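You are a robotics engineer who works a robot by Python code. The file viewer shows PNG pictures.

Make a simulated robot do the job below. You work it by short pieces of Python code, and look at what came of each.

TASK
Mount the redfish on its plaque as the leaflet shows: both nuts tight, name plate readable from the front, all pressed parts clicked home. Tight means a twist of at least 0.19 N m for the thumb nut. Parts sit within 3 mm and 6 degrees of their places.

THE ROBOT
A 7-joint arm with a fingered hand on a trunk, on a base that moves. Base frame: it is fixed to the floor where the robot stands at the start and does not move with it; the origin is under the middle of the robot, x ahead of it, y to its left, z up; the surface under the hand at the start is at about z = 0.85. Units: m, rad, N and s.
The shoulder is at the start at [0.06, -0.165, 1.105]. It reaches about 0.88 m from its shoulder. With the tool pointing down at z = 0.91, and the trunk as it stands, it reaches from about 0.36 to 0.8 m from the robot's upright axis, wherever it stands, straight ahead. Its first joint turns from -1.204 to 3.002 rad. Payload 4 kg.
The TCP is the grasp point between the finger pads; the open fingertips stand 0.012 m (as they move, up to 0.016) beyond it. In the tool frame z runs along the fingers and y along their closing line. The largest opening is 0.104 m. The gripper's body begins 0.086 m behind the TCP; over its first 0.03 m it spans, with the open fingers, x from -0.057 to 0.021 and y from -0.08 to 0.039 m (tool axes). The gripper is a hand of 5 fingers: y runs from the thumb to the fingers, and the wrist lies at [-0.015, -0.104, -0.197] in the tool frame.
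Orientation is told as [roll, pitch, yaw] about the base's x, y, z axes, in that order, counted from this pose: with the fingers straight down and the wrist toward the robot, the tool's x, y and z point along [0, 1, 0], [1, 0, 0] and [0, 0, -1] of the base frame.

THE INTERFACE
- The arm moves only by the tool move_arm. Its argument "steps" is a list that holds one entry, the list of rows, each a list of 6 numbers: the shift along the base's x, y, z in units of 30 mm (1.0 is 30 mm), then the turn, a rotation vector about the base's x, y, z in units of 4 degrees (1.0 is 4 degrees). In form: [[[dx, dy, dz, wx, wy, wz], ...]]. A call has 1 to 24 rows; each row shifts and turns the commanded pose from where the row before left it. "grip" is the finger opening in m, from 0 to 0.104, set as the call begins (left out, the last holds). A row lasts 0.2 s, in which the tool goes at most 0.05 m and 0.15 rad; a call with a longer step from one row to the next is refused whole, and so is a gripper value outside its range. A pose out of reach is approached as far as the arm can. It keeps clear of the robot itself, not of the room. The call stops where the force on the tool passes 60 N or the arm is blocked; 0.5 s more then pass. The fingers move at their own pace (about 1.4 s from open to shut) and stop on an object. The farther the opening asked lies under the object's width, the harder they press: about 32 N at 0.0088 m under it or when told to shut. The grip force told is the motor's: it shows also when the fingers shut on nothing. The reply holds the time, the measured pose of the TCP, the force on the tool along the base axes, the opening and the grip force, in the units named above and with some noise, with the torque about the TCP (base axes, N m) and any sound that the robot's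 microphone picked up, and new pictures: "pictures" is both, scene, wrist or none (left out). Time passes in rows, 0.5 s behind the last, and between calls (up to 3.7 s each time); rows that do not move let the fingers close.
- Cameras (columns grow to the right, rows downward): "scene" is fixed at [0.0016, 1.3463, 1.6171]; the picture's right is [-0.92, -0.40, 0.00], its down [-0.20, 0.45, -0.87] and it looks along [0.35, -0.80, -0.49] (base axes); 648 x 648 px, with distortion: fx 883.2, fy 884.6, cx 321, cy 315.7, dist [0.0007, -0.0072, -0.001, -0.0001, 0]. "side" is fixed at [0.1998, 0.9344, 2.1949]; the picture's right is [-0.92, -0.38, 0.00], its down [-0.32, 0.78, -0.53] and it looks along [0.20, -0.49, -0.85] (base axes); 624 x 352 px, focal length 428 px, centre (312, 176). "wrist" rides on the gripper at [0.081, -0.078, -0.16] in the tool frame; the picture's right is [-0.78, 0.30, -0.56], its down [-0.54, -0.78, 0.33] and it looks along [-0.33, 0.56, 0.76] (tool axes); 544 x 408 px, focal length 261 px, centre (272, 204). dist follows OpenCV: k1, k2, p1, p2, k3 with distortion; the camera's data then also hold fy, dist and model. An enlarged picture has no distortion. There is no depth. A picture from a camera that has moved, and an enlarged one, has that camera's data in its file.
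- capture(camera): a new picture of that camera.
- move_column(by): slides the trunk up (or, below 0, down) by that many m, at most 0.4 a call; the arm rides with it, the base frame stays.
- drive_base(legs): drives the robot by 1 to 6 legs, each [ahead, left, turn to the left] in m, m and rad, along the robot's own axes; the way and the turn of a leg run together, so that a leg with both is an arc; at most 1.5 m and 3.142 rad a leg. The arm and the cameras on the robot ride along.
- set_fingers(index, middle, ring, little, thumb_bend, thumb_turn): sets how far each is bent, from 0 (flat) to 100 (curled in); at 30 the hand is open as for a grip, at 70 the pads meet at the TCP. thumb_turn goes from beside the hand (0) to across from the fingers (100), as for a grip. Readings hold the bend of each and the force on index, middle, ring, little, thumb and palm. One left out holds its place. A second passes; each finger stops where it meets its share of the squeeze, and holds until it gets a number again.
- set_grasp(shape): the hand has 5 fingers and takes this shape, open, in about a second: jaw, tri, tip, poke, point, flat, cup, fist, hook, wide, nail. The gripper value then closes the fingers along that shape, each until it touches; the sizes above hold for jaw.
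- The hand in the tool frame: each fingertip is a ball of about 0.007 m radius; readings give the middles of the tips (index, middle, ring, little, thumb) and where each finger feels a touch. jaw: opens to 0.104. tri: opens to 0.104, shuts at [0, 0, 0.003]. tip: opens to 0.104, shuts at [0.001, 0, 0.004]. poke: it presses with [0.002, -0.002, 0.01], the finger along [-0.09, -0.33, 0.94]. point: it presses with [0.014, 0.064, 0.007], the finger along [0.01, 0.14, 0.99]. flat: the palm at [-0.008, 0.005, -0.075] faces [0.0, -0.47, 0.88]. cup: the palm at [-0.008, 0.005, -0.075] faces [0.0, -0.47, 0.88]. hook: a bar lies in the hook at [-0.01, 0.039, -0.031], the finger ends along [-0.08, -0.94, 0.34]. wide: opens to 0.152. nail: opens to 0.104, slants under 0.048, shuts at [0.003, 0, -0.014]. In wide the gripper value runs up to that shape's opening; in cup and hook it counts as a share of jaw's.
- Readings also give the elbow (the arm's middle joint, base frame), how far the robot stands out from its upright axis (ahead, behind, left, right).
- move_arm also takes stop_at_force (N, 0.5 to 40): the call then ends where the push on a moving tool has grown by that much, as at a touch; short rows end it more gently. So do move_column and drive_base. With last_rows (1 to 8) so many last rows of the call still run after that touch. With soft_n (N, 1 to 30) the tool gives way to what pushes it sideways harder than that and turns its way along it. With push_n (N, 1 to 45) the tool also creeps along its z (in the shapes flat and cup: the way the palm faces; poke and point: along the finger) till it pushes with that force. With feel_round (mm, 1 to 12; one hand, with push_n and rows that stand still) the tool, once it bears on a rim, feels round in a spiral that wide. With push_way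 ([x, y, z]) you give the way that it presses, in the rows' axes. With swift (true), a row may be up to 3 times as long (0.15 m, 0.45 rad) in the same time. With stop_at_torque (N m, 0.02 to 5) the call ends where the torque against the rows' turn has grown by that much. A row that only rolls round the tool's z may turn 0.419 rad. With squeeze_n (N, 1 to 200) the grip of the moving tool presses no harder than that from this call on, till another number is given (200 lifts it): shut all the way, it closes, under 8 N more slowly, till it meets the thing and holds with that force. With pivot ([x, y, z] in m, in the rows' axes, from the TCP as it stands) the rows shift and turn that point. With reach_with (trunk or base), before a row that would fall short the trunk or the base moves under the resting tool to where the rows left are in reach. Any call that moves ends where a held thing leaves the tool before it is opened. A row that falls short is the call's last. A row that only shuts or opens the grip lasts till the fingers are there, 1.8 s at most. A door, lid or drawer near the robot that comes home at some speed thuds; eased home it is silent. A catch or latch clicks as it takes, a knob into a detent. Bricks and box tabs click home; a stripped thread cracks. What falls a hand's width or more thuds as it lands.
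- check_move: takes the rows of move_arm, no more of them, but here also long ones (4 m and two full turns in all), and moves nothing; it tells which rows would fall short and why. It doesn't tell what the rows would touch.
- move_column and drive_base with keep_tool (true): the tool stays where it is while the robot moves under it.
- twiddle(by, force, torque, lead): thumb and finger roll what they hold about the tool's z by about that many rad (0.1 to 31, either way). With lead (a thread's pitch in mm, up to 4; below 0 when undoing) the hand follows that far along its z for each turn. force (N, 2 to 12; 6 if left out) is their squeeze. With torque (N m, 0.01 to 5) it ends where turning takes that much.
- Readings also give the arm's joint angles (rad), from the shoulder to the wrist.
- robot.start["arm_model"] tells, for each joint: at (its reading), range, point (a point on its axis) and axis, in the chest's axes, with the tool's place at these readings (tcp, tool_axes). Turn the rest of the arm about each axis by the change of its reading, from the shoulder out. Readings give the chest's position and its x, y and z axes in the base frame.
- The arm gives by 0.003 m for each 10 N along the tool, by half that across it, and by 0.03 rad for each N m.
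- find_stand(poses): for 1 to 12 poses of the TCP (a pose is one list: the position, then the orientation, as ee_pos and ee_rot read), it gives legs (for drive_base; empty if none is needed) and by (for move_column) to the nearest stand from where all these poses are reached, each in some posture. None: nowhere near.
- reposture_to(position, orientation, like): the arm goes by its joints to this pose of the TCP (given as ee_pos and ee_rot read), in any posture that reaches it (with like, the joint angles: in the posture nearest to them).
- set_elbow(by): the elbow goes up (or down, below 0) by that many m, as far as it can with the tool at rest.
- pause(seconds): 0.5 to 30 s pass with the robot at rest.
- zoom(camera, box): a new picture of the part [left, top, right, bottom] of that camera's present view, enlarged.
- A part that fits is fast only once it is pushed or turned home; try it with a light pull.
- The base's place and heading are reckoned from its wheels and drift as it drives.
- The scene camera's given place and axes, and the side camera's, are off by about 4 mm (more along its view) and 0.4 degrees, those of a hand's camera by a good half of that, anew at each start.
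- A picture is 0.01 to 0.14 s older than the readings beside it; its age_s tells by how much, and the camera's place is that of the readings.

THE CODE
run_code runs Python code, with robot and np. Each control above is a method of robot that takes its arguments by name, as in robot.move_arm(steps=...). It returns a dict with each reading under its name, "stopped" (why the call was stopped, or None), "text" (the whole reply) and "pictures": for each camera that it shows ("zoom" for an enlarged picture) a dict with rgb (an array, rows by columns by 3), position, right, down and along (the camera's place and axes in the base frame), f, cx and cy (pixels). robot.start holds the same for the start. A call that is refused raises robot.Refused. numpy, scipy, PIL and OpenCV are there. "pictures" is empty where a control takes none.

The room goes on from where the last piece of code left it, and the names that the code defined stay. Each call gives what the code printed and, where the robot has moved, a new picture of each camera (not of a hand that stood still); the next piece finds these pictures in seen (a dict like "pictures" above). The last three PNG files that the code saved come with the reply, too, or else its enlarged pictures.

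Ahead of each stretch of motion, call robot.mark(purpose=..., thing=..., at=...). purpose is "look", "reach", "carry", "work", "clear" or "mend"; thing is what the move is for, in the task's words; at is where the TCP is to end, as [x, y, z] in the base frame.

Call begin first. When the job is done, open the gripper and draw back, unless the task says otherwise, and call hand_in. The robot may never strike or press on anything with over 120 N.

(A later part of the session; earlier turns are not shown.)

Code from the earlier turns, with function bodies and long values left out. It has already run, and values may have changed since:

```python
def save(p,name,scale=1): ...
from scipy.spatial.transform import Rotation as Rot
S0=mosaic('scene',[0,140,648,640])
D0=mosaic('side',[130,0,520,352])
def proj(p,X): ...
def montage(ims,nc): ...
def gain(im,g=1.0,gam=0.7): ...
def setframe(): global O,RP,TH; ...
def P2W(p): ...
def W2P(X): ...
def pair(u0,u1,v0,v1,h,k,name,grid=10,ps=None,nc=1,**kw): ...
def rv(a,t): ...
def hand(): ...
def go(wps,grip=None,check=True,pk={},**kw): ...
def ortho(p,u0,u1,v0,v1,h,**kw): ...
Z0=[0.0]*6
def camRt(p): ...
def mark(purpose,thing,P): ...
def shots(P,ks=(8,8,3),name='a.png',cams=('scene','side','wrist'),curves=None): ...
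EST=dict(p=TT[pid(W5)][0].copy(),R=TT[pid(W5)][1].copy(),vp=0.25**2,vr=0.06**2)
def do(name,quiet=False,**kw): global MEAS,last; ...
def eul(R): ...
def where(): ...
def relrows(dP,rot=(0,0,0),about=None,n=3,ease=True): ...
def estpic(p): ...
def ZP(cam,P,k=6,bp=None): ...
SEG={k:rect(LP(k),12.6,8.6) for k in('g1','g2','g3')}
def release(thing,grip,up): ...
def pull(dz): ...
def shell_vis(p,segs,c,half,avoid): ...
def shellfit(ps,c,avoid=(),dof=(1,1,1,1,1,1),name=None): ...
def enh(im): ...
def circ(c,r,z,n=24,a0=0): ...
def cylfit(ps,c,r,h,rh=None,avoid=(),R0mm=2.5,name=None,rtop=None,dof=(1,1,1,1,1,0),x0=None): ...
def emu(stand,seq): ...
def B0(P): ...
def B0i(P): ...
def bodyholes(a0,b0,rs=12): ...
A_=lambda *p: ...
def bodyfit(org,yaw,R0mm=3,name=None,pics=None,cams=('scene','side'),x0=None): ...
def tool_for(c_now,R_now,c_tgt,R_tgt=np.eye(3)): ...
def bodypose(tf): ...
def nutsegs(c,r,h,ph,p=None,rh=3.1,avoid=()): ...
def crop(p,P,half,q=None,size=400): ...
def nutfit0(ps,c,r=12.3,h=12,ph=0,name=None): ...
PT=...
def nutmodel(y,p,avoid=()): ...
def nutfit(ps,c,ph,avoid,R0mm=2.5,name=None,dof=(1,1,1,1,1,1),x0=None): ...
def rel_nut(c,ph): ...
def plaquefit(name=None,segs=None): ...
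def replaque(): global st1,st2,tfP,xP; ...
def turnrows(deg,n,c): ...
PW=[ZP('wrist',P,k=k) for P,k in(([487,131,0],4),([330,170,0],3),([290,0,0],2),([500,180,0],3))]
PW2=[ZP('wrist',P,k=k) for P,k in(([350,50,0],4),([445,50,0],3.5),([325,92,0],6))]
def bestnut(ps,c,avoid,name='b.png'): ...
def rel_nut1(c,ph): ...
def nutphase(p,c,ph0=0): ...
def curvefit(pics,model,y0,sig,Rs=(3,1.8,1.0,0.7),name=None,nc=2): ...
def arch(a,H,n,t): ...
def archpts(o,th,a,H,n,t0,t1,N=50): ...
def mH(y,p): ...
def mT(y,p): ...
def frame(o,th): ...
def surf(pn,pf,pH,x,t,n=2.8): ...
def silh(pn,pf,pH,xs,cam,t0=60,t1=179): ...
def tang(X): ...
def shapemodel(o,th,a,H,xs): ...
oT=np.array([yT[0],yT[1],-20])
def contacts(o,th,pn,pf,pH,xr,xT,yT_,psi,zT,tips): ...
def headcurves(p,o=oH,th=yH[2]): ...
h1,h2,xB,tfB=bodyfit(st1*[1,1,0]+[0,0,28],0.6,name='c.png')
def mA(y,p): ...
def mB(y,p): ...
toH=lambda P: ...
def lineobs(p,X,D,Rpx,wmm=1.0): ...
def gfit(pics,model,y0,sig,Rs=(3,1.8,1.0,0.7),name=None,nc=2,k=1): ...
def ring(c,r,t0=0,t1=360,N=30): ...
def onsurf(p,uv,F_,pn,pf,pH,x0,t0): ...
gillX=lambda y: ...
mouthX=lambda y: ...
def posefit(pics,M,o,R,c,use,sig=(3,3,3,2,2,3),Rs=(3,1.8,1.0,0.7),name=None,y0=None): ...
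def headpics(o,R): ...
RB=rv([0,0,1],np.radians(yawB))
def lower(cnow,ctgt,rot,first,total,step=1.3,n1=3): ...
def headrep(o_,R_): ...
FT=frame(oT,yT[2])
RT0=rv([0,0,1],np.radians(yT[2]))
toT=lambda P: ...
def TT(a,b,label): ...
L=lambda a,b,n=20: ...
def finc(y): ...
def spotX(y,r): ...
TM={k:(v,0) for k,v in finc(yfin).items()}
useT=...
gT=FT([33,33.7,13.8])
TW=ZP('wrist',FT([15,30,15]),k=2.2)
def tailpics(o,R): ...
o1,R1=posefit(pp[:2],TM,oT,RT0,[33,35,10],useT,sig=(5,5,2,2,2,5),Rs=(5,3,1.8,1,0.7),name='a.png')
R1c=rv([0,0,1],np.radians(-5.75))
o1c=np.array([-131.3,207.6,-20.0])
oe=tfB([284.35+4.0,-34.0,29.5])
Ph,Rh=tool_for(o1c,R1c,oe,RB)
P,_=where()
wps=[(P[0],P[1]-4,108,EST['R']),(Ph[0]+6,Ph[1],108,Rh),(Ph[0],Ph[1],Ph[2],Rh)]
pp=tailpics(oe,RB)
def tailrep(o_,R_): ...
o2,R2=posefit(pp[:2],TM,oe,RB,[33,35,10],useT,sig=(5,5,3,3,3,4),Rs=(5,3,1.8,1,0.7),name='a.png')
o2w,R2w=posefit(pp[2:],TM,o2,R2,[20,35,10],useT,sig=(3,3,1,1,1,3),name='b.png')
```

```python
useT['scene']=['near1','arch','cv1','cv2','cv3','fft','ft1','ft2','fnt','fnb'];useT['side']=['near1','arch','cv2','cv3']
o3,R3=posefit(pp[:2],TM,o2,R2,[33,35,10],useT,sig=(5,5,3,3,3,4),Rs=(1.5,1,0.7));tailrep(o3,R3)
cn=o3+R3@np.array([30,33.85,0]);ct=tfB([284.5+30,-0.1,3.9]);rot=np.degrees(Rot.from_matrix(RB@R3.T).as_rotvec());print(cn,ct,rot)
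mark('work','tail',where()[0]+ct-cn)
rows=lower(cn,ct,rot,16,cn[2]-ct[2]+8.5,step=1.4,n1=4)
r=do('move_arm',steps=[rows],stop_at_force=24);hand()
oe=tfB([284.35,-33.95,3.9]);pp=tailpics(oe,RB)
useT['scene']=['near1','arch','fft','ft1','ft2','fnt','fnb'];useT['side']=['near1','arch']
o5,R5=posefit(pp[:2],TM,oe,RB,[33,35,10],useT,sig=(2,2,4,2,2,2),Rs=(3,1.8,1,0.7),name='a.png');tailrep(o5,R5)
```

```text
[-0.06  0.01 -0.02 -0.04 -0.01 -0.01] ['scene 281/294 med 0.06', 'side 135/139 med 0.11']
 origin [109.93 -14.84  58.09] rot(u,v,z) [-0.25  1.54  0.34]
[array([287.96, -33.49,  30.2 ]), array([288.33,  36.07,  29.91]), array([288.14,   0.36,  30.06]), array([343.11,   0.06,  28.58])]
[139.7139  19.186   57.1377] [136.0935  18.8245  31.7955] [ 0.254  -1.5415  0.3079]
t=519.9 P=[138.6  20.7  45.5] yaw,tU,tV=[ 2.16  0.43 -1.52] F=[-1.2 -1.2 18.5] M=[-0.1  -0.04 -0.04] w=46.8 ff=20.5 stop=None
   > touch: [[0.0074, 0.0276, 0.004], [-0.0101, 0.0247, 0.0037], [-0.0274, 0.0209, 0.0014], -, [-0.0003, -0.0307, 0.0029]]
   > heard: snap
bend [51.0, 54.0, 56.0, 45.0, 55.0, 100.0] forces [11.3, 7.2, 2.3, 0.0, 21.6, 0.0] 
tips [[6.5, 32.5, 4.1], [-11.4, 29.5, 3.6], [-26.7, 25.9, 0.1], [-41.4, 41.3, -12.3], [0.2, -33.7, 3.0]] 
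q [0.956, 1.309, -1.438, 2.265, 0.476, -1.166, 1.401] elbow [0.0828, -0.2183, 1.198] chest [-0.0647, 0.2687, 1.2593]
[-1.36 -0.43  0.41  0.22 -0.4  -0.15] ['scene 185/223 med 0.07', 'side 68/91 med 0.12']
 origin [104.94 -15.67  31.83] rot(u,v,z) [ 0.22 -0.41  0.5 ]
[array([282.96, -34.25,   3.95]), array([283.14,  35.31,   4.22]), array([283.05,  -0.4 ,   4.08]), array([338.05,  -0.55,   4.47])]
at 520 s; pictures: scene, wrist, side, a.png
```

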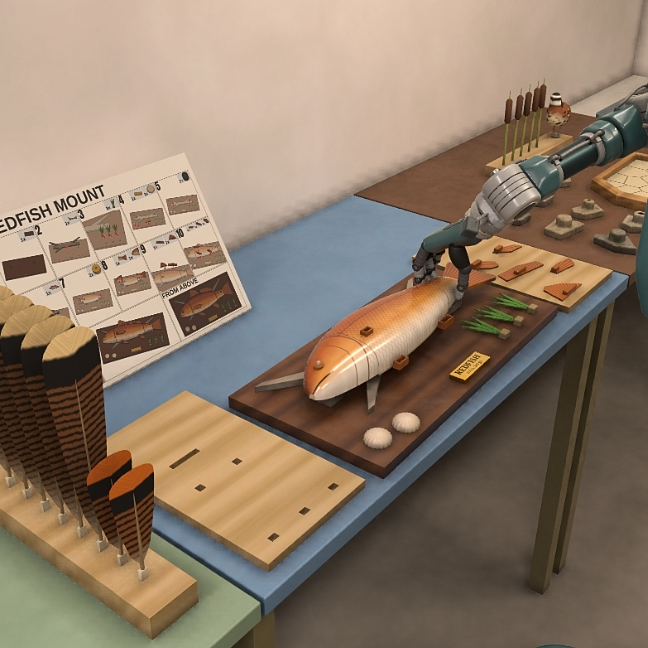

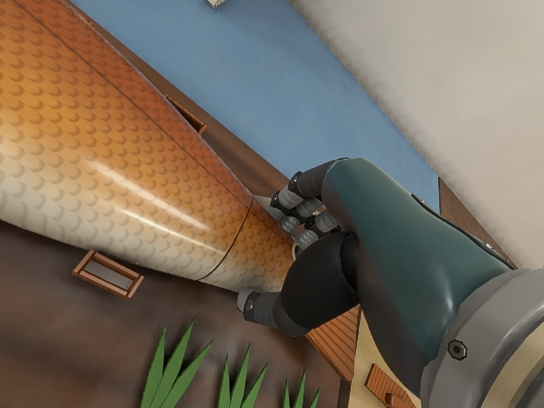

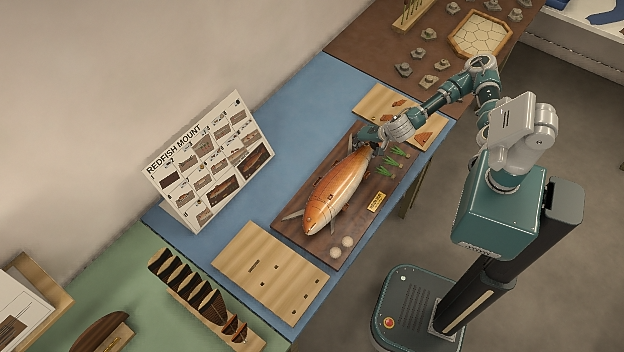

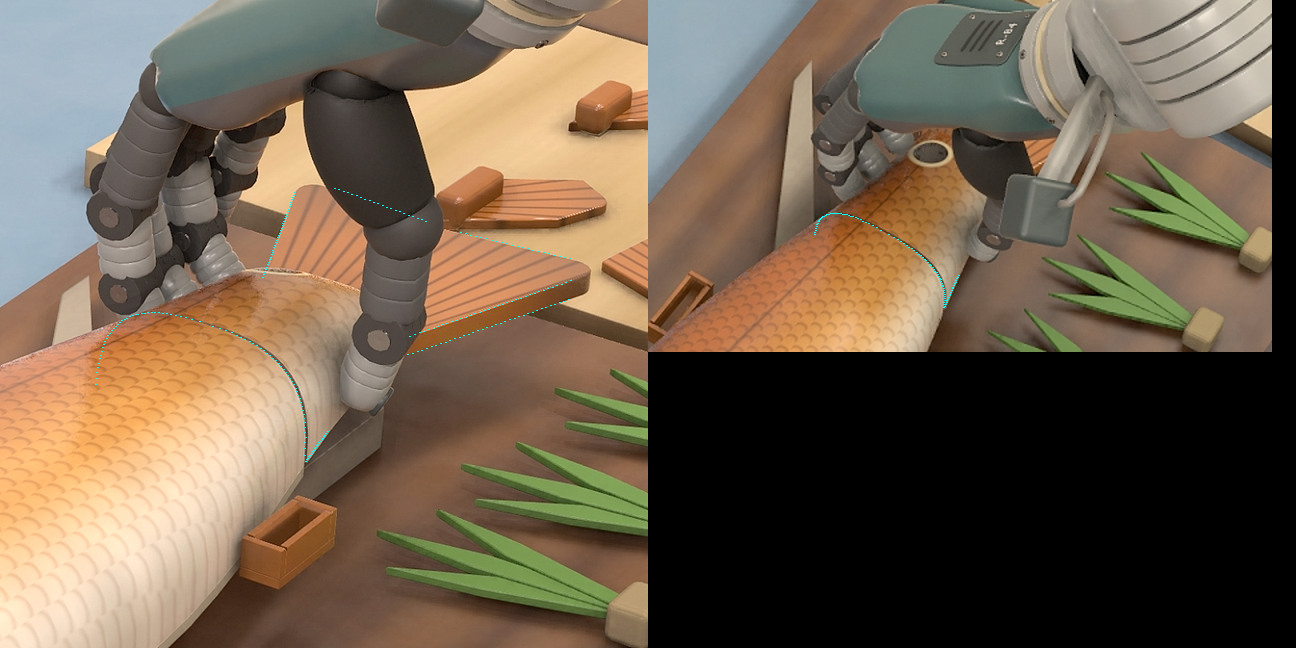

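```python
f=pull(11.0);print(f)
pp=tailpics(oe,RB)
uF={'scene':['near1','fft','ft1','ft2','fnt','fnb'],'side':['near1']}
o6,R6=posefit(pp[:2],TM,o5,R5,[33,35,10],useT,sig=(2,2,4,2,2,2),Rs=(3,1.8,1,0.7));tailrep(o6,R6)
print([ (p['cam'],p['f']) for p in PT], [(p['cam'],p['f']) for p in PW],[(p['cam'],p['f']) for p in PW2])
print(SEG['trayR'])
pair(300,490,-170,120,-2,3.2,'a.png',ps=[D0,S0],nc=2,grid=20)
```

```text
t=520.8 P=[138.9  20.   47.5] yaw,tU,tV=[ 2.24 -0.04 -1.55] F=[-0.7 -1.  -4.1] M=[0.04 0.03 0.02] w=45.5 ff=20.1 stop=None
   > mean force: [-1.55, 1.45, -2.78]
   > touch: [[0.0066, 0.0283, 0.0038], [-0.0096, 0.0245, 0.0045], [-0.0261, 0.0209, 0.0028], -, [0.001, -0.0287, 0.0031]]
-2.78
[ 0.04 -0.01  0.01  0.06 -0.03 -0.02] ['scene 192/224 med 0.07', 'side 68/92 med 0.12']
 origin [104.98 -15.65  31.78] rot(u,v,z) [ 0.28 -0.43  0.48]
[array([283.  , -34.24,   3.9 ]), array([283.2 ,  35.32,   4.24]), array([283.1 ,  -0.39,   4.07]), array([338.09,  -0.55,   4.49])]
[('scene', 5295.6), ('scene', 5295.6), ('scene', 5295.6), ('scene', 5295.6), ('side', 2564.6), ('side', 2564.6), ('side', 2566.0)] [('wrist', 1044.1), ('wrist', 783.0), ('wrist', 522.0), ('wrist', 782.8)] [('wrist', 1044.1), ('wrist', 913.3), ('wrist', 1566.1)]
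[(array([319.4864, 187.9625,  -6.074 ]), array([505.6409, 183.5715,  -6.0283])), (array([314.3699, 183.0818,  -6.0752]), array([ 306.9417, -131.8306,   -6.0752])), (array([510.5216, 178.4549,  -6.027 ]), array([ 503.0933, -136.4574,   -6.027 ]))]
at 521 s; pictures: scene, wrist, side, a.png
```

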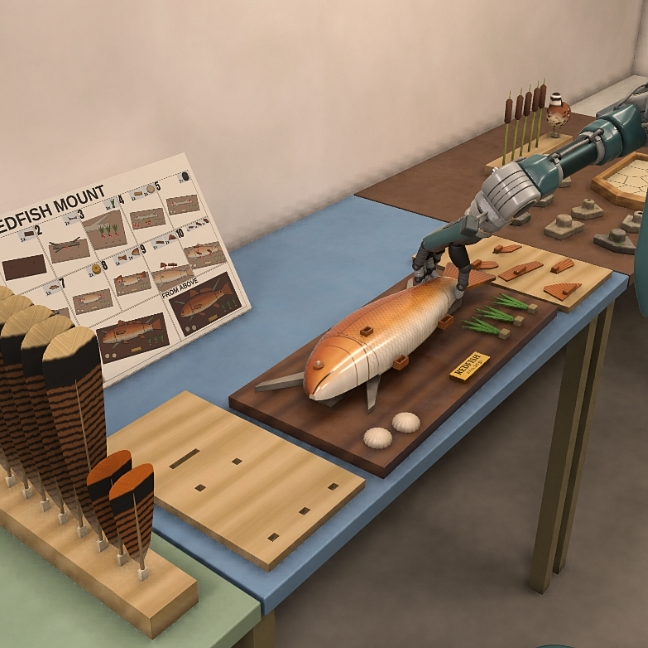

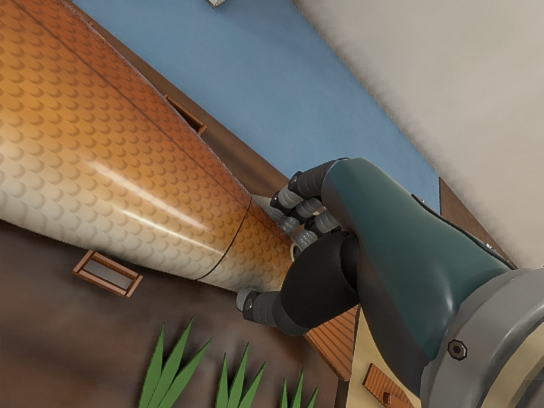

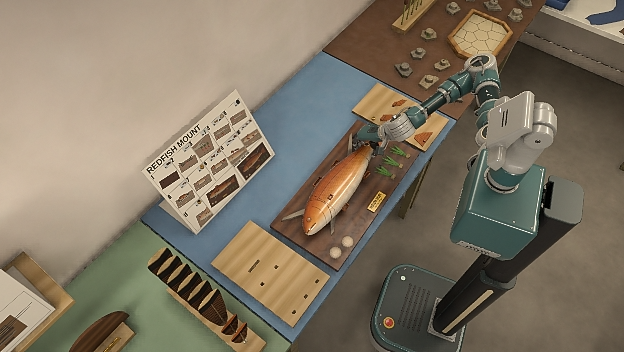

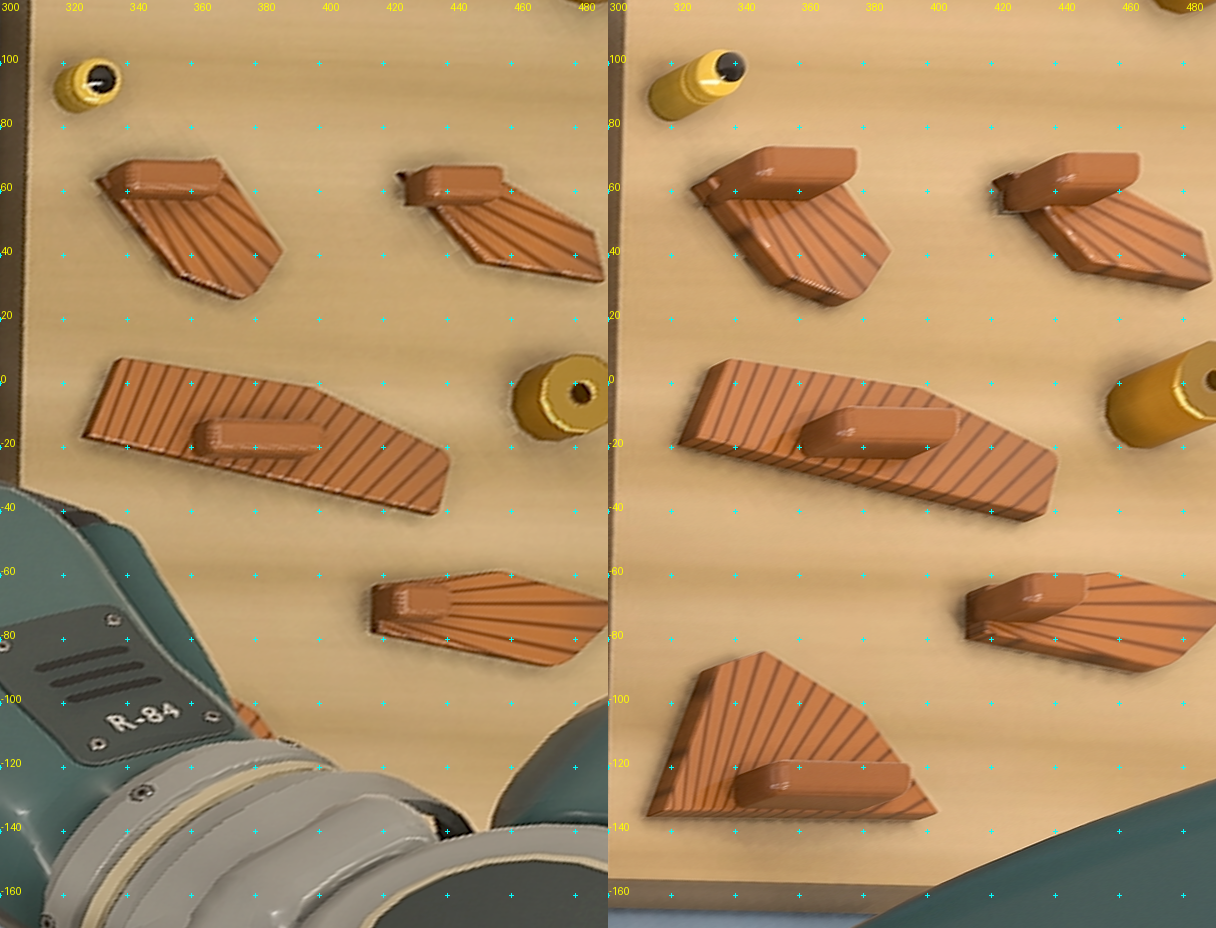

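```python
oTf,RTf=o6,R6
FC={'anal':(347,61),'pelvic':(437,60),'D2':(376,-19),'pect':(424,-70),'D1':(358,-128)}
FS={k:[ZP('scene',[v[0]+8,v[1]+(12 if k=='D1' else -4),0],k=11),ZP('side',[v[0]+8,v[1]+(12 if k=='D1' else -4),0],k=12)] for k,v in FC.items()}
save(montage([gain(FS[k][0]['rgb'],1.1,0.8) for k in ['D1','D2','pect','pelvic']],2),'a.png')
save(montage([gain(FS[k][1]['rgb'],1.1,0.8) for k in ['D1','D2','pect','pelvic']],2),'b.png')
save(montage([gain(p['rgb'],1.1,0.8) for p in PW+PW2],3),'c.png')
```

```text
at 521 s; pictures: a.png, b.png, c.png
```

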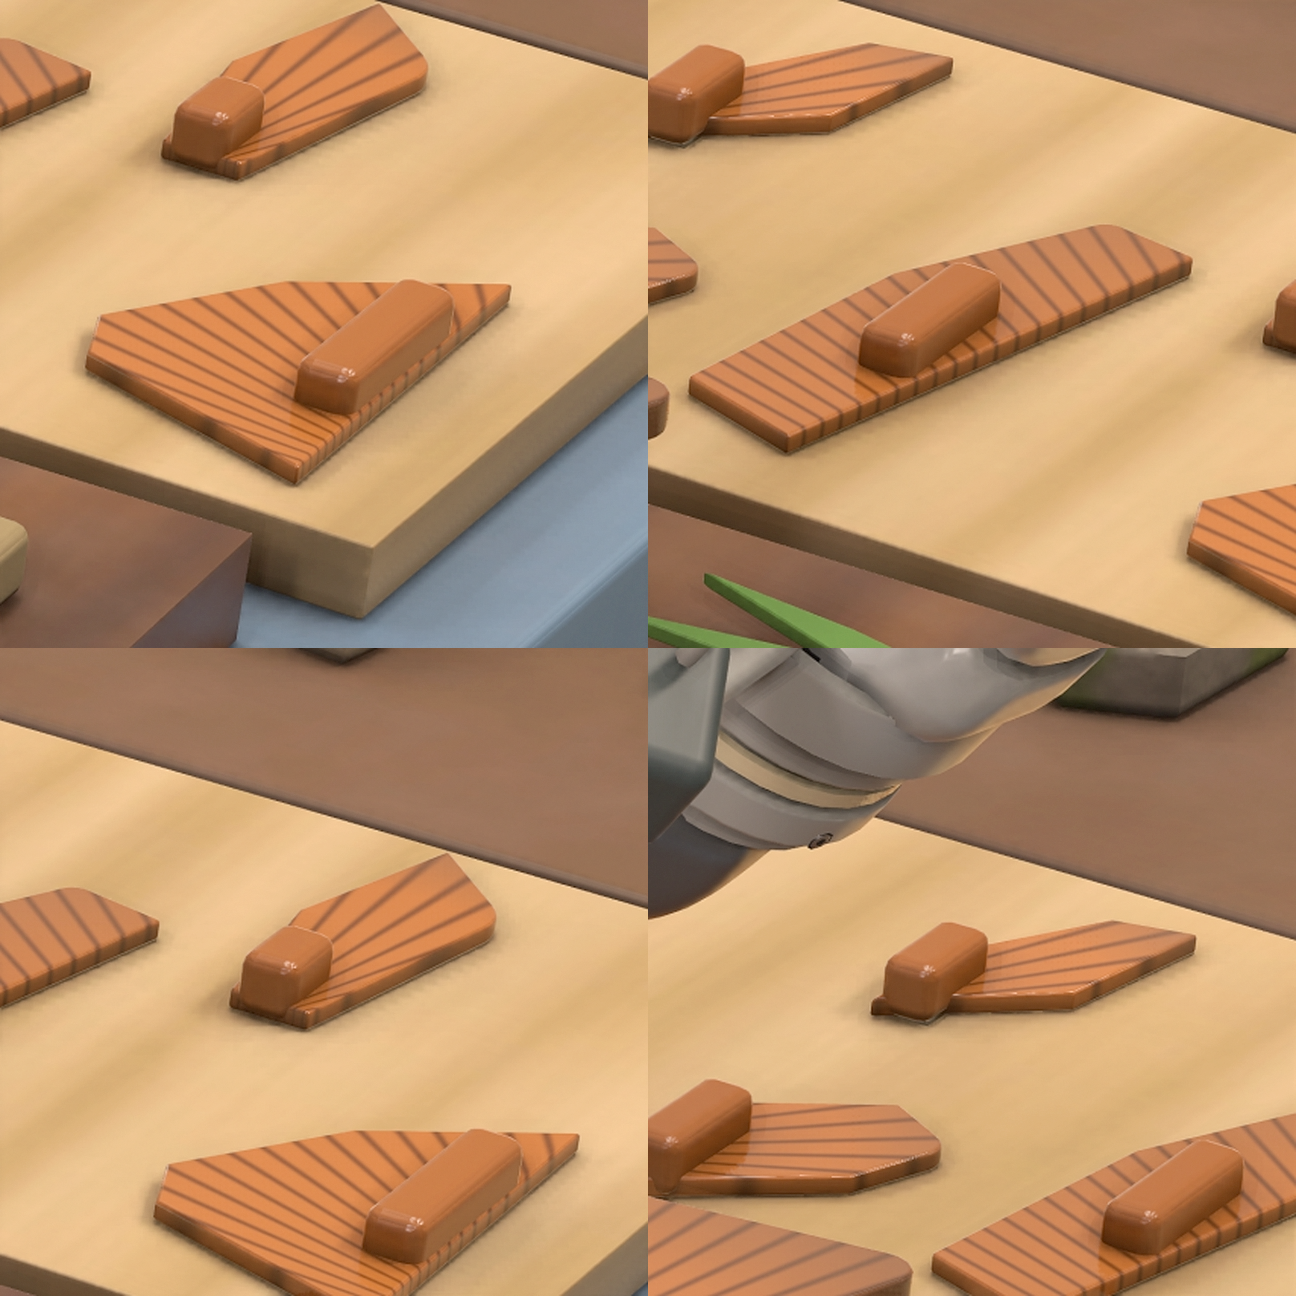

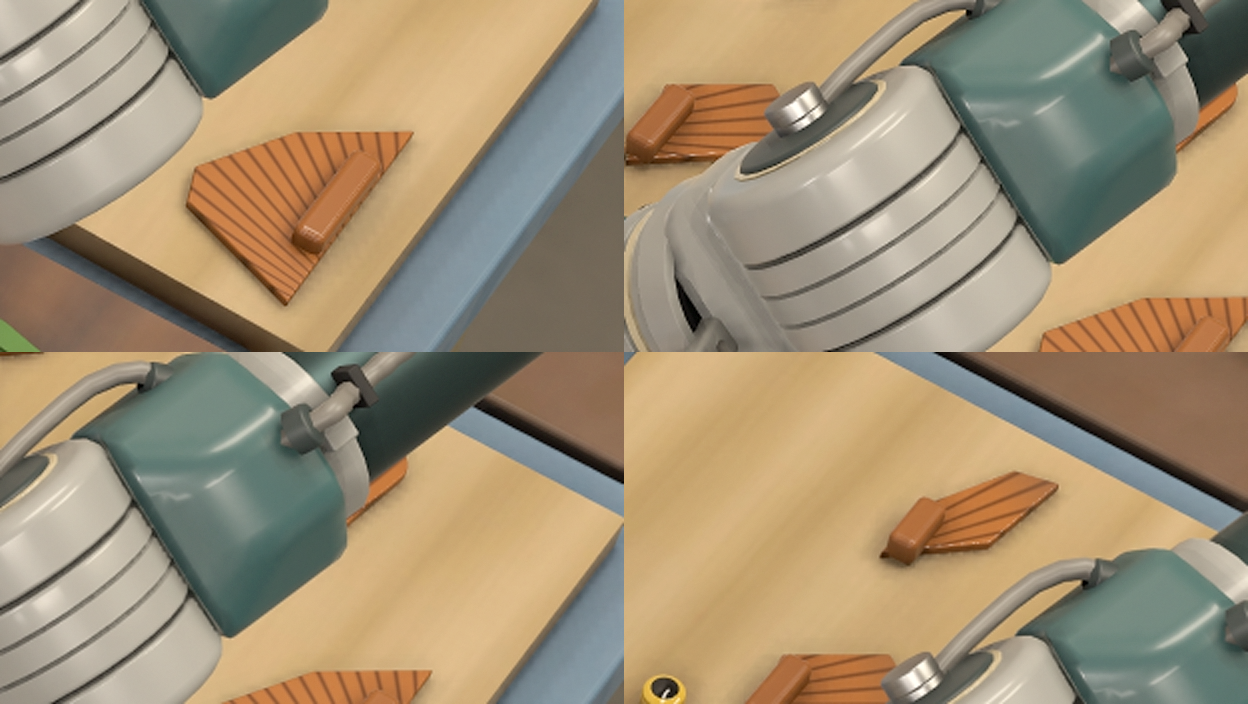

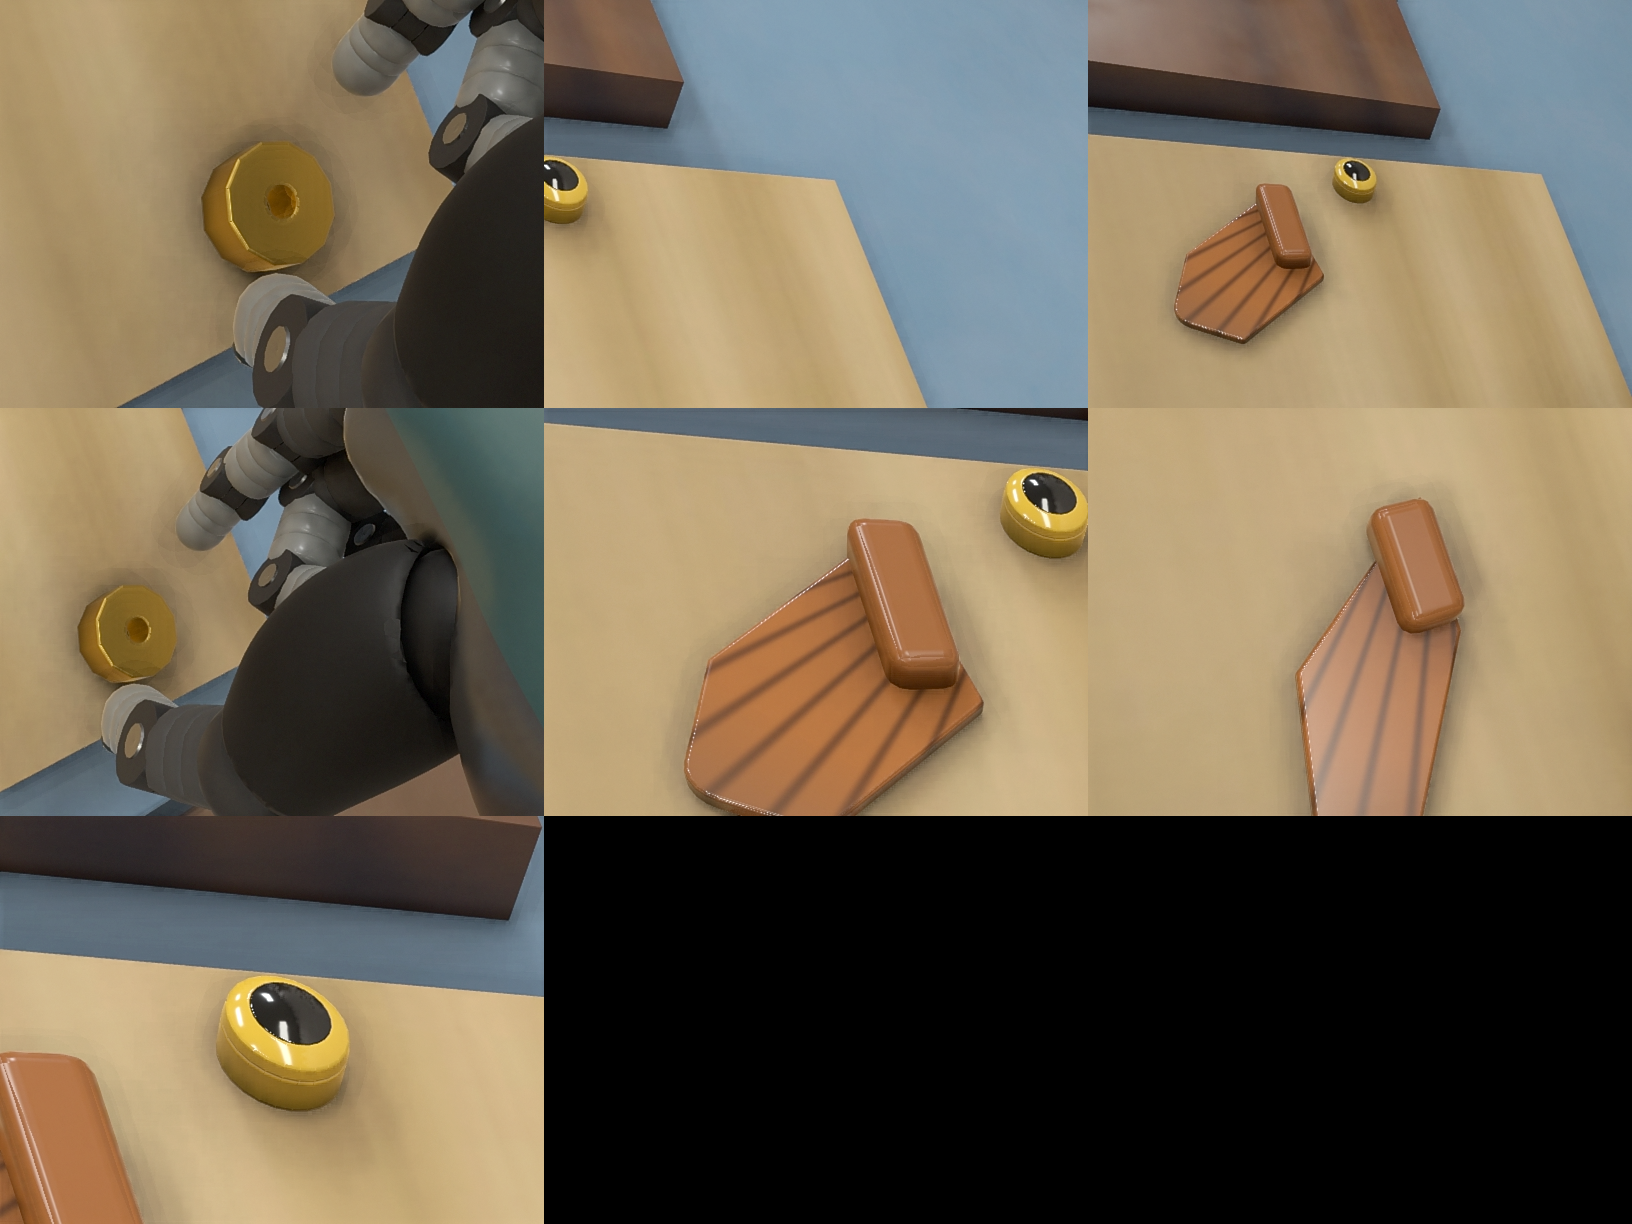

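```python
from scipy.spatial import ConvexHull
POLY={'D1':[(316.3,-133),(329.4,-90),(349,-83.8),(381.3,-102.8),(402.8,-134)],
'D2':[(327,-16.5),(337.5,7.8),(398,-1.1),(440.6,-22.1),(437,-40.6)],
'anal':[(330.3,63.8),(368,70.6),(388.4,41.6),(376.6,26.6),(356.9,33.4)],
'pelvic':[(424,65.6),(457,62.8),(485.6,47.5),(488.8,32.2),(450.6,38)],
'pect':[(416.9,-63.4),(457.8,-58.4),(497,-71),(474.4,-88.4),(416.9,-76.9)]}
RIB={'D1':[358,-127,0,44,11,6.5],'D2':[376,-19,0,38,11,6.5],'anal':[347,61,0,31,11,6.5],'pelvic':[437,60,0,25,11,6.5],'pect':[425,-70,0,19,11,6.5]}
def inpic(p,P,m=20):
    q=proj(p,P2W(P));return m<q[0]<p['rgb'].shape[1]-m and m<q[1]<p['rgb'].shape[0]-m
for k in FC: print(k,[(i,p['cam']) for i,p in enumerate(PT) if inpic(p,list(FC[k])+[0],50)])
save(montage([gain(p['rgb'],1.1,0.8) for p in PT[4:]],2),'a.png')
ims=[]
for k in ['D1','D2']:
    u,v=FC[k]
    for p in [FS[k][0],FS[k][1] if k=='D1' else D0]:
        ims.append(ortho(p,u-35,u+35,v-18,v+18,4,k=10,grid=5))
save(montage(ims,2),'b.png')
```

```text
anal [(0, 'scene'), (1, 'scene'), (4, 'side'), (5, 'side'), (6, 'side')]
pelvic [(0, 'scene'), (1, 'scene'), (2, 'scene'), (4, 'side'), (5, 'side')]
D2 [(1, 'scene'), (2, 'scene'), (3, 'scene'), (4, 'side'), (5, 'side'), (6, 'side')]
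pect [(2, 'scene'), (3, 'scene'), (4, 'side'), (5, 'side'), (6, 'side')]
D1 [(2, 'scene'), (3, 'scene'), (5, 'side'), (6, 'side')]
at 521 s; pictures: a.png, b.png
```

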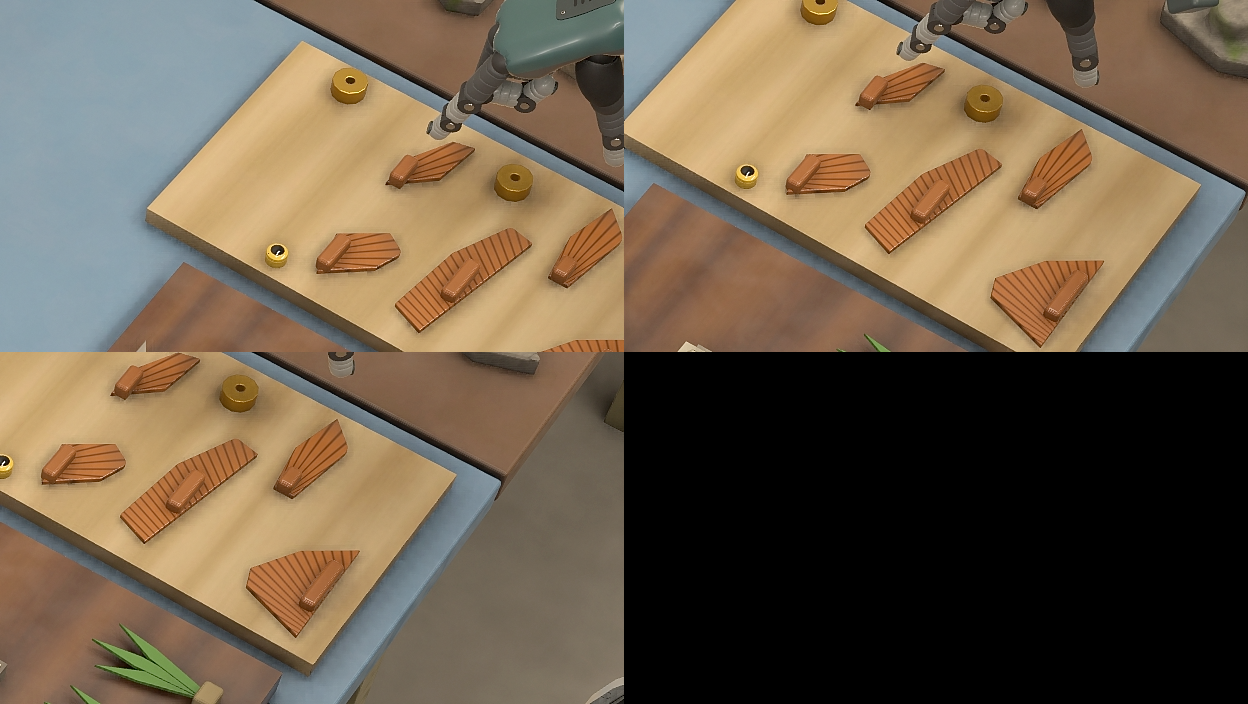

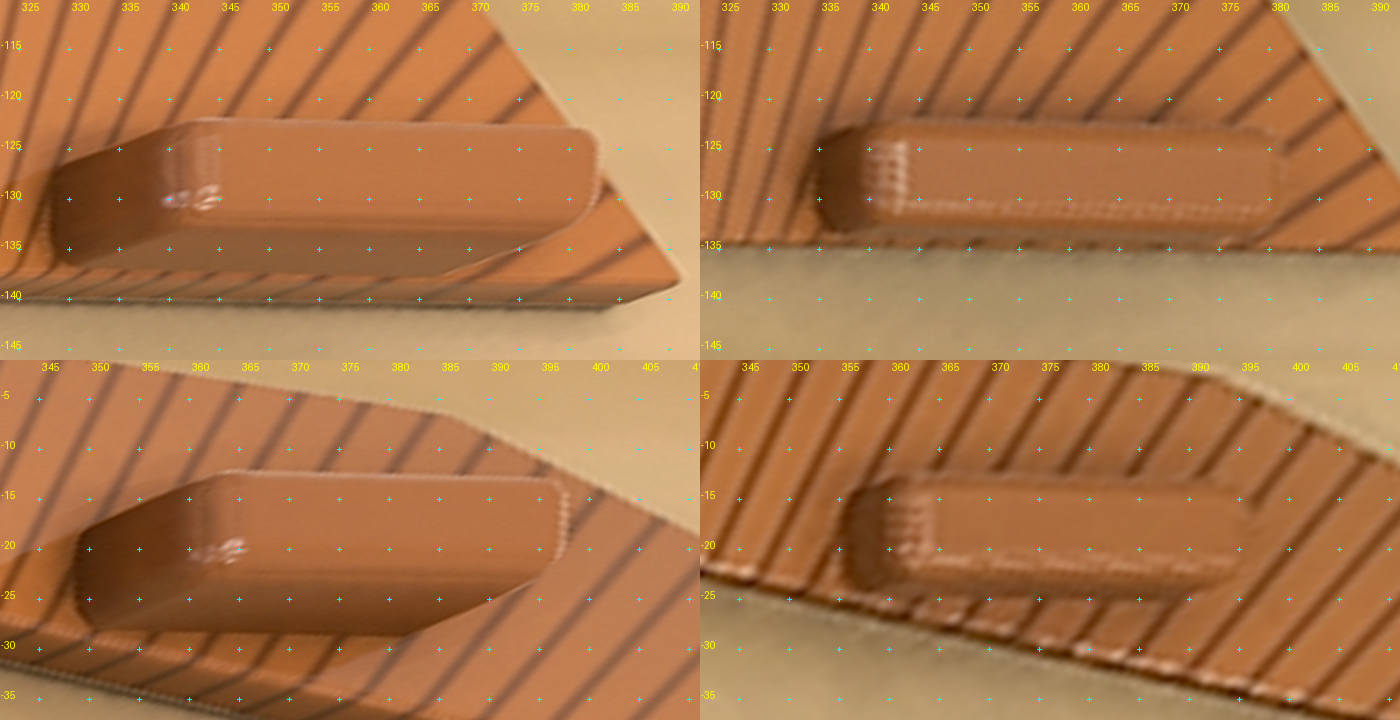

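```python
def fincurves(F,cam,th=4.0,r=2.5,ribs=True,plate=True,trim=3.0,ends=True):
    """F: dict(poly (fin frame), L, W, H); cam in fin frame -> list of (points,0)"""
    out=[];P=F['poly'];Lr,W,H=F['L'],F['W'],F['H'];n_=len(P)
    if plate:
        for i in range(n_):
            if i in F.get('skip',[]): continue
            a,b=P[i],P[(i+1)%n_];d=(b-a)/np.linalg.norm(b-a);nn=np.array([-d[1],d[0]])  # clockwise polygon: outward = left
            z=0 if F['face'](i,cam) else th
            out.append((L(np.r_[a+d*trim,z],np.r_[b-d*trim,z],F['n'][i]),0))
    if ribs:
        sx,sy=np.sign(cam[0]),np.sign(cam[1]);hx,hy=Lr/2-r,W/2-r
        def nrm(axis,pt,hint):
            n=np.cross(axis,cam-pt);n/=np.linalg.norm(n);return n*np.sign(n@hint)
        nl=int(F['L0']/1.2)
        c_=np.array([0,-sy*hy,H-r]);n=nrm([1,0,0],c_,np.array([0,-sy,1.]));out.append((L([-hx,0,0],[hx,0,0],nl)+c_+r*n,0))
        out.append((L([-hx,sy*W/2,th],[hx,sy*W/2,th],nl),0))
        if ends:
            c_=np.array([-sx*hx,0,H-r]);n=nrm([0,1,0],c_,np.array([-sx,0,1.]));out.append((L([0,-hy,0],[0,hy,0],10)+c_+r*n,0))
            out.append((L([sx*Lr/2,-hy,th],[sx*Lr/2,hy,th],10),0))
            for ax,ay in[(sx,-sy),(-sx,sy)]:
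                c_=np.array([ax*hx,ay*hy,0]);n=nrm([0,0,1],c_+[0,0,6],np.array([ax,ay,0.]));out.append((L([0,0,th+0.5],[0,0,H-r],8)+c_+r*n,0))
    return out
def mkfin(poly,Lr,W,H,L0,poly0,skip=()):
    P0=np.array(poly0,float);n_=len(P0);nn=[np.array([-(P0[(i+1)%n_]-P0[i])[1],(P0[(i+1)%n_]-P0[i])[0]]) for i in range(n_)]
    return dict(poly=np.array(poly,float),L=Lr,W=W,H=H,L0=L0,skip=skip,n=[max(6,int(np.linalg.norm(v)/1.6)) for v in nn],face=lambda i,cam:nn[i]@(cam[:2]-P0[i])>0)
FIN={};FO={}
RIB={'D1':[359,-128,-1.3,42,11.5,11],'D2':[376.5,-18.5,-1.3,36,11.5,11],'anal':[349,62,-1.3,30,11.5,11],'pelvic':[438,60,-1.3,24,11.5,11],'pect':[427,-70,-1.3,18,11.5,11]}
SK={'D1':[],'D2':[],'anal':[0],'pelvic':[0],'pect':[]}
FP={'D1':[FS['D1'][0],FS['D1'][1],PT[6]],'D2':[FS['D2'][0],PT[5],PT[6]],'pect':[FS['pect'][0],PT[5],PT[6]],'pelvic':[FS['pelvic'][0],FS['pelvic'][1],PT[5]],'anal':[FS['pelvic'][0] if False else PT[1],PT[4],PT[5]]}
def fitfin(k,name=None):
    r0=np.array(RIB[k],float);P0=np.array(POLY[k],float);p0l=P0-r0[:2]
    def build(y):
        R=rv([0,0,1],np.radians(y[2]));o=np.array([y[0],y[1],-6.07]);pl=(np.c_[y[6:].reshape(-1,2)-y[:2],np.zeros(5)]@R)[:,:2]
        return o,R,mkfin(pl,y[3],y[4],y[5],r0[3],p0l,SK[k])
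    def m(y,p):
        o,R,F=build(y);cam=(W2P(camRt(p)[1])-o)@R
        return [(o+X@R.T,kd) for X,kd in fincurves(F,cam)]
    y=gfit(FP[k],m,np.r_[r0,P0.ravel()],[2,2,1.5,1,0.7,0.7]+[2]*10,Rs=(2,1.3,0.9,0.6),name=name)
    o,R,F=build(y);FIN[k]=F;FO[k]=(o,R);return y
for k,nm in [('D1','a.png'),('D2','b.png'),('pect','c.png')]: fitfin(k,nm)
```

```text
[ 360.35 -128.13   -1.04   41.94   11.94   11.84  319.17 -133.07  333.09  -88.32  348.78  -82.9   380.58 -102.74  403.21 -133.97] ['scene 186/243 med 0.15', 'side 226/240 med 0.09', 'side 200/233 med 0.14']
[377.43 -18.07  -1.3   35.22  10.85  11.99 328.48 -16.2  338.79   8.22 397.89  -1.08 441.28 -22.01 436.99 -40.52] ['scene 246/259 med 0.16', 'side 227/255 med 0.03', 'side 231/255 med 0.06']
[425.95 -68.99  -3.56  20.12  11.35  11.32 419.52 -62.44 455.98 -58.27 496.05 -69.48 476.02 -88.47 419.06 -77.36] ['scene 140/164 med 0.19', 'side 147/172 med 0.15', 'side 148/175 med 0.13']
at 521 s; pictures: a.png, b.png, c.png
```

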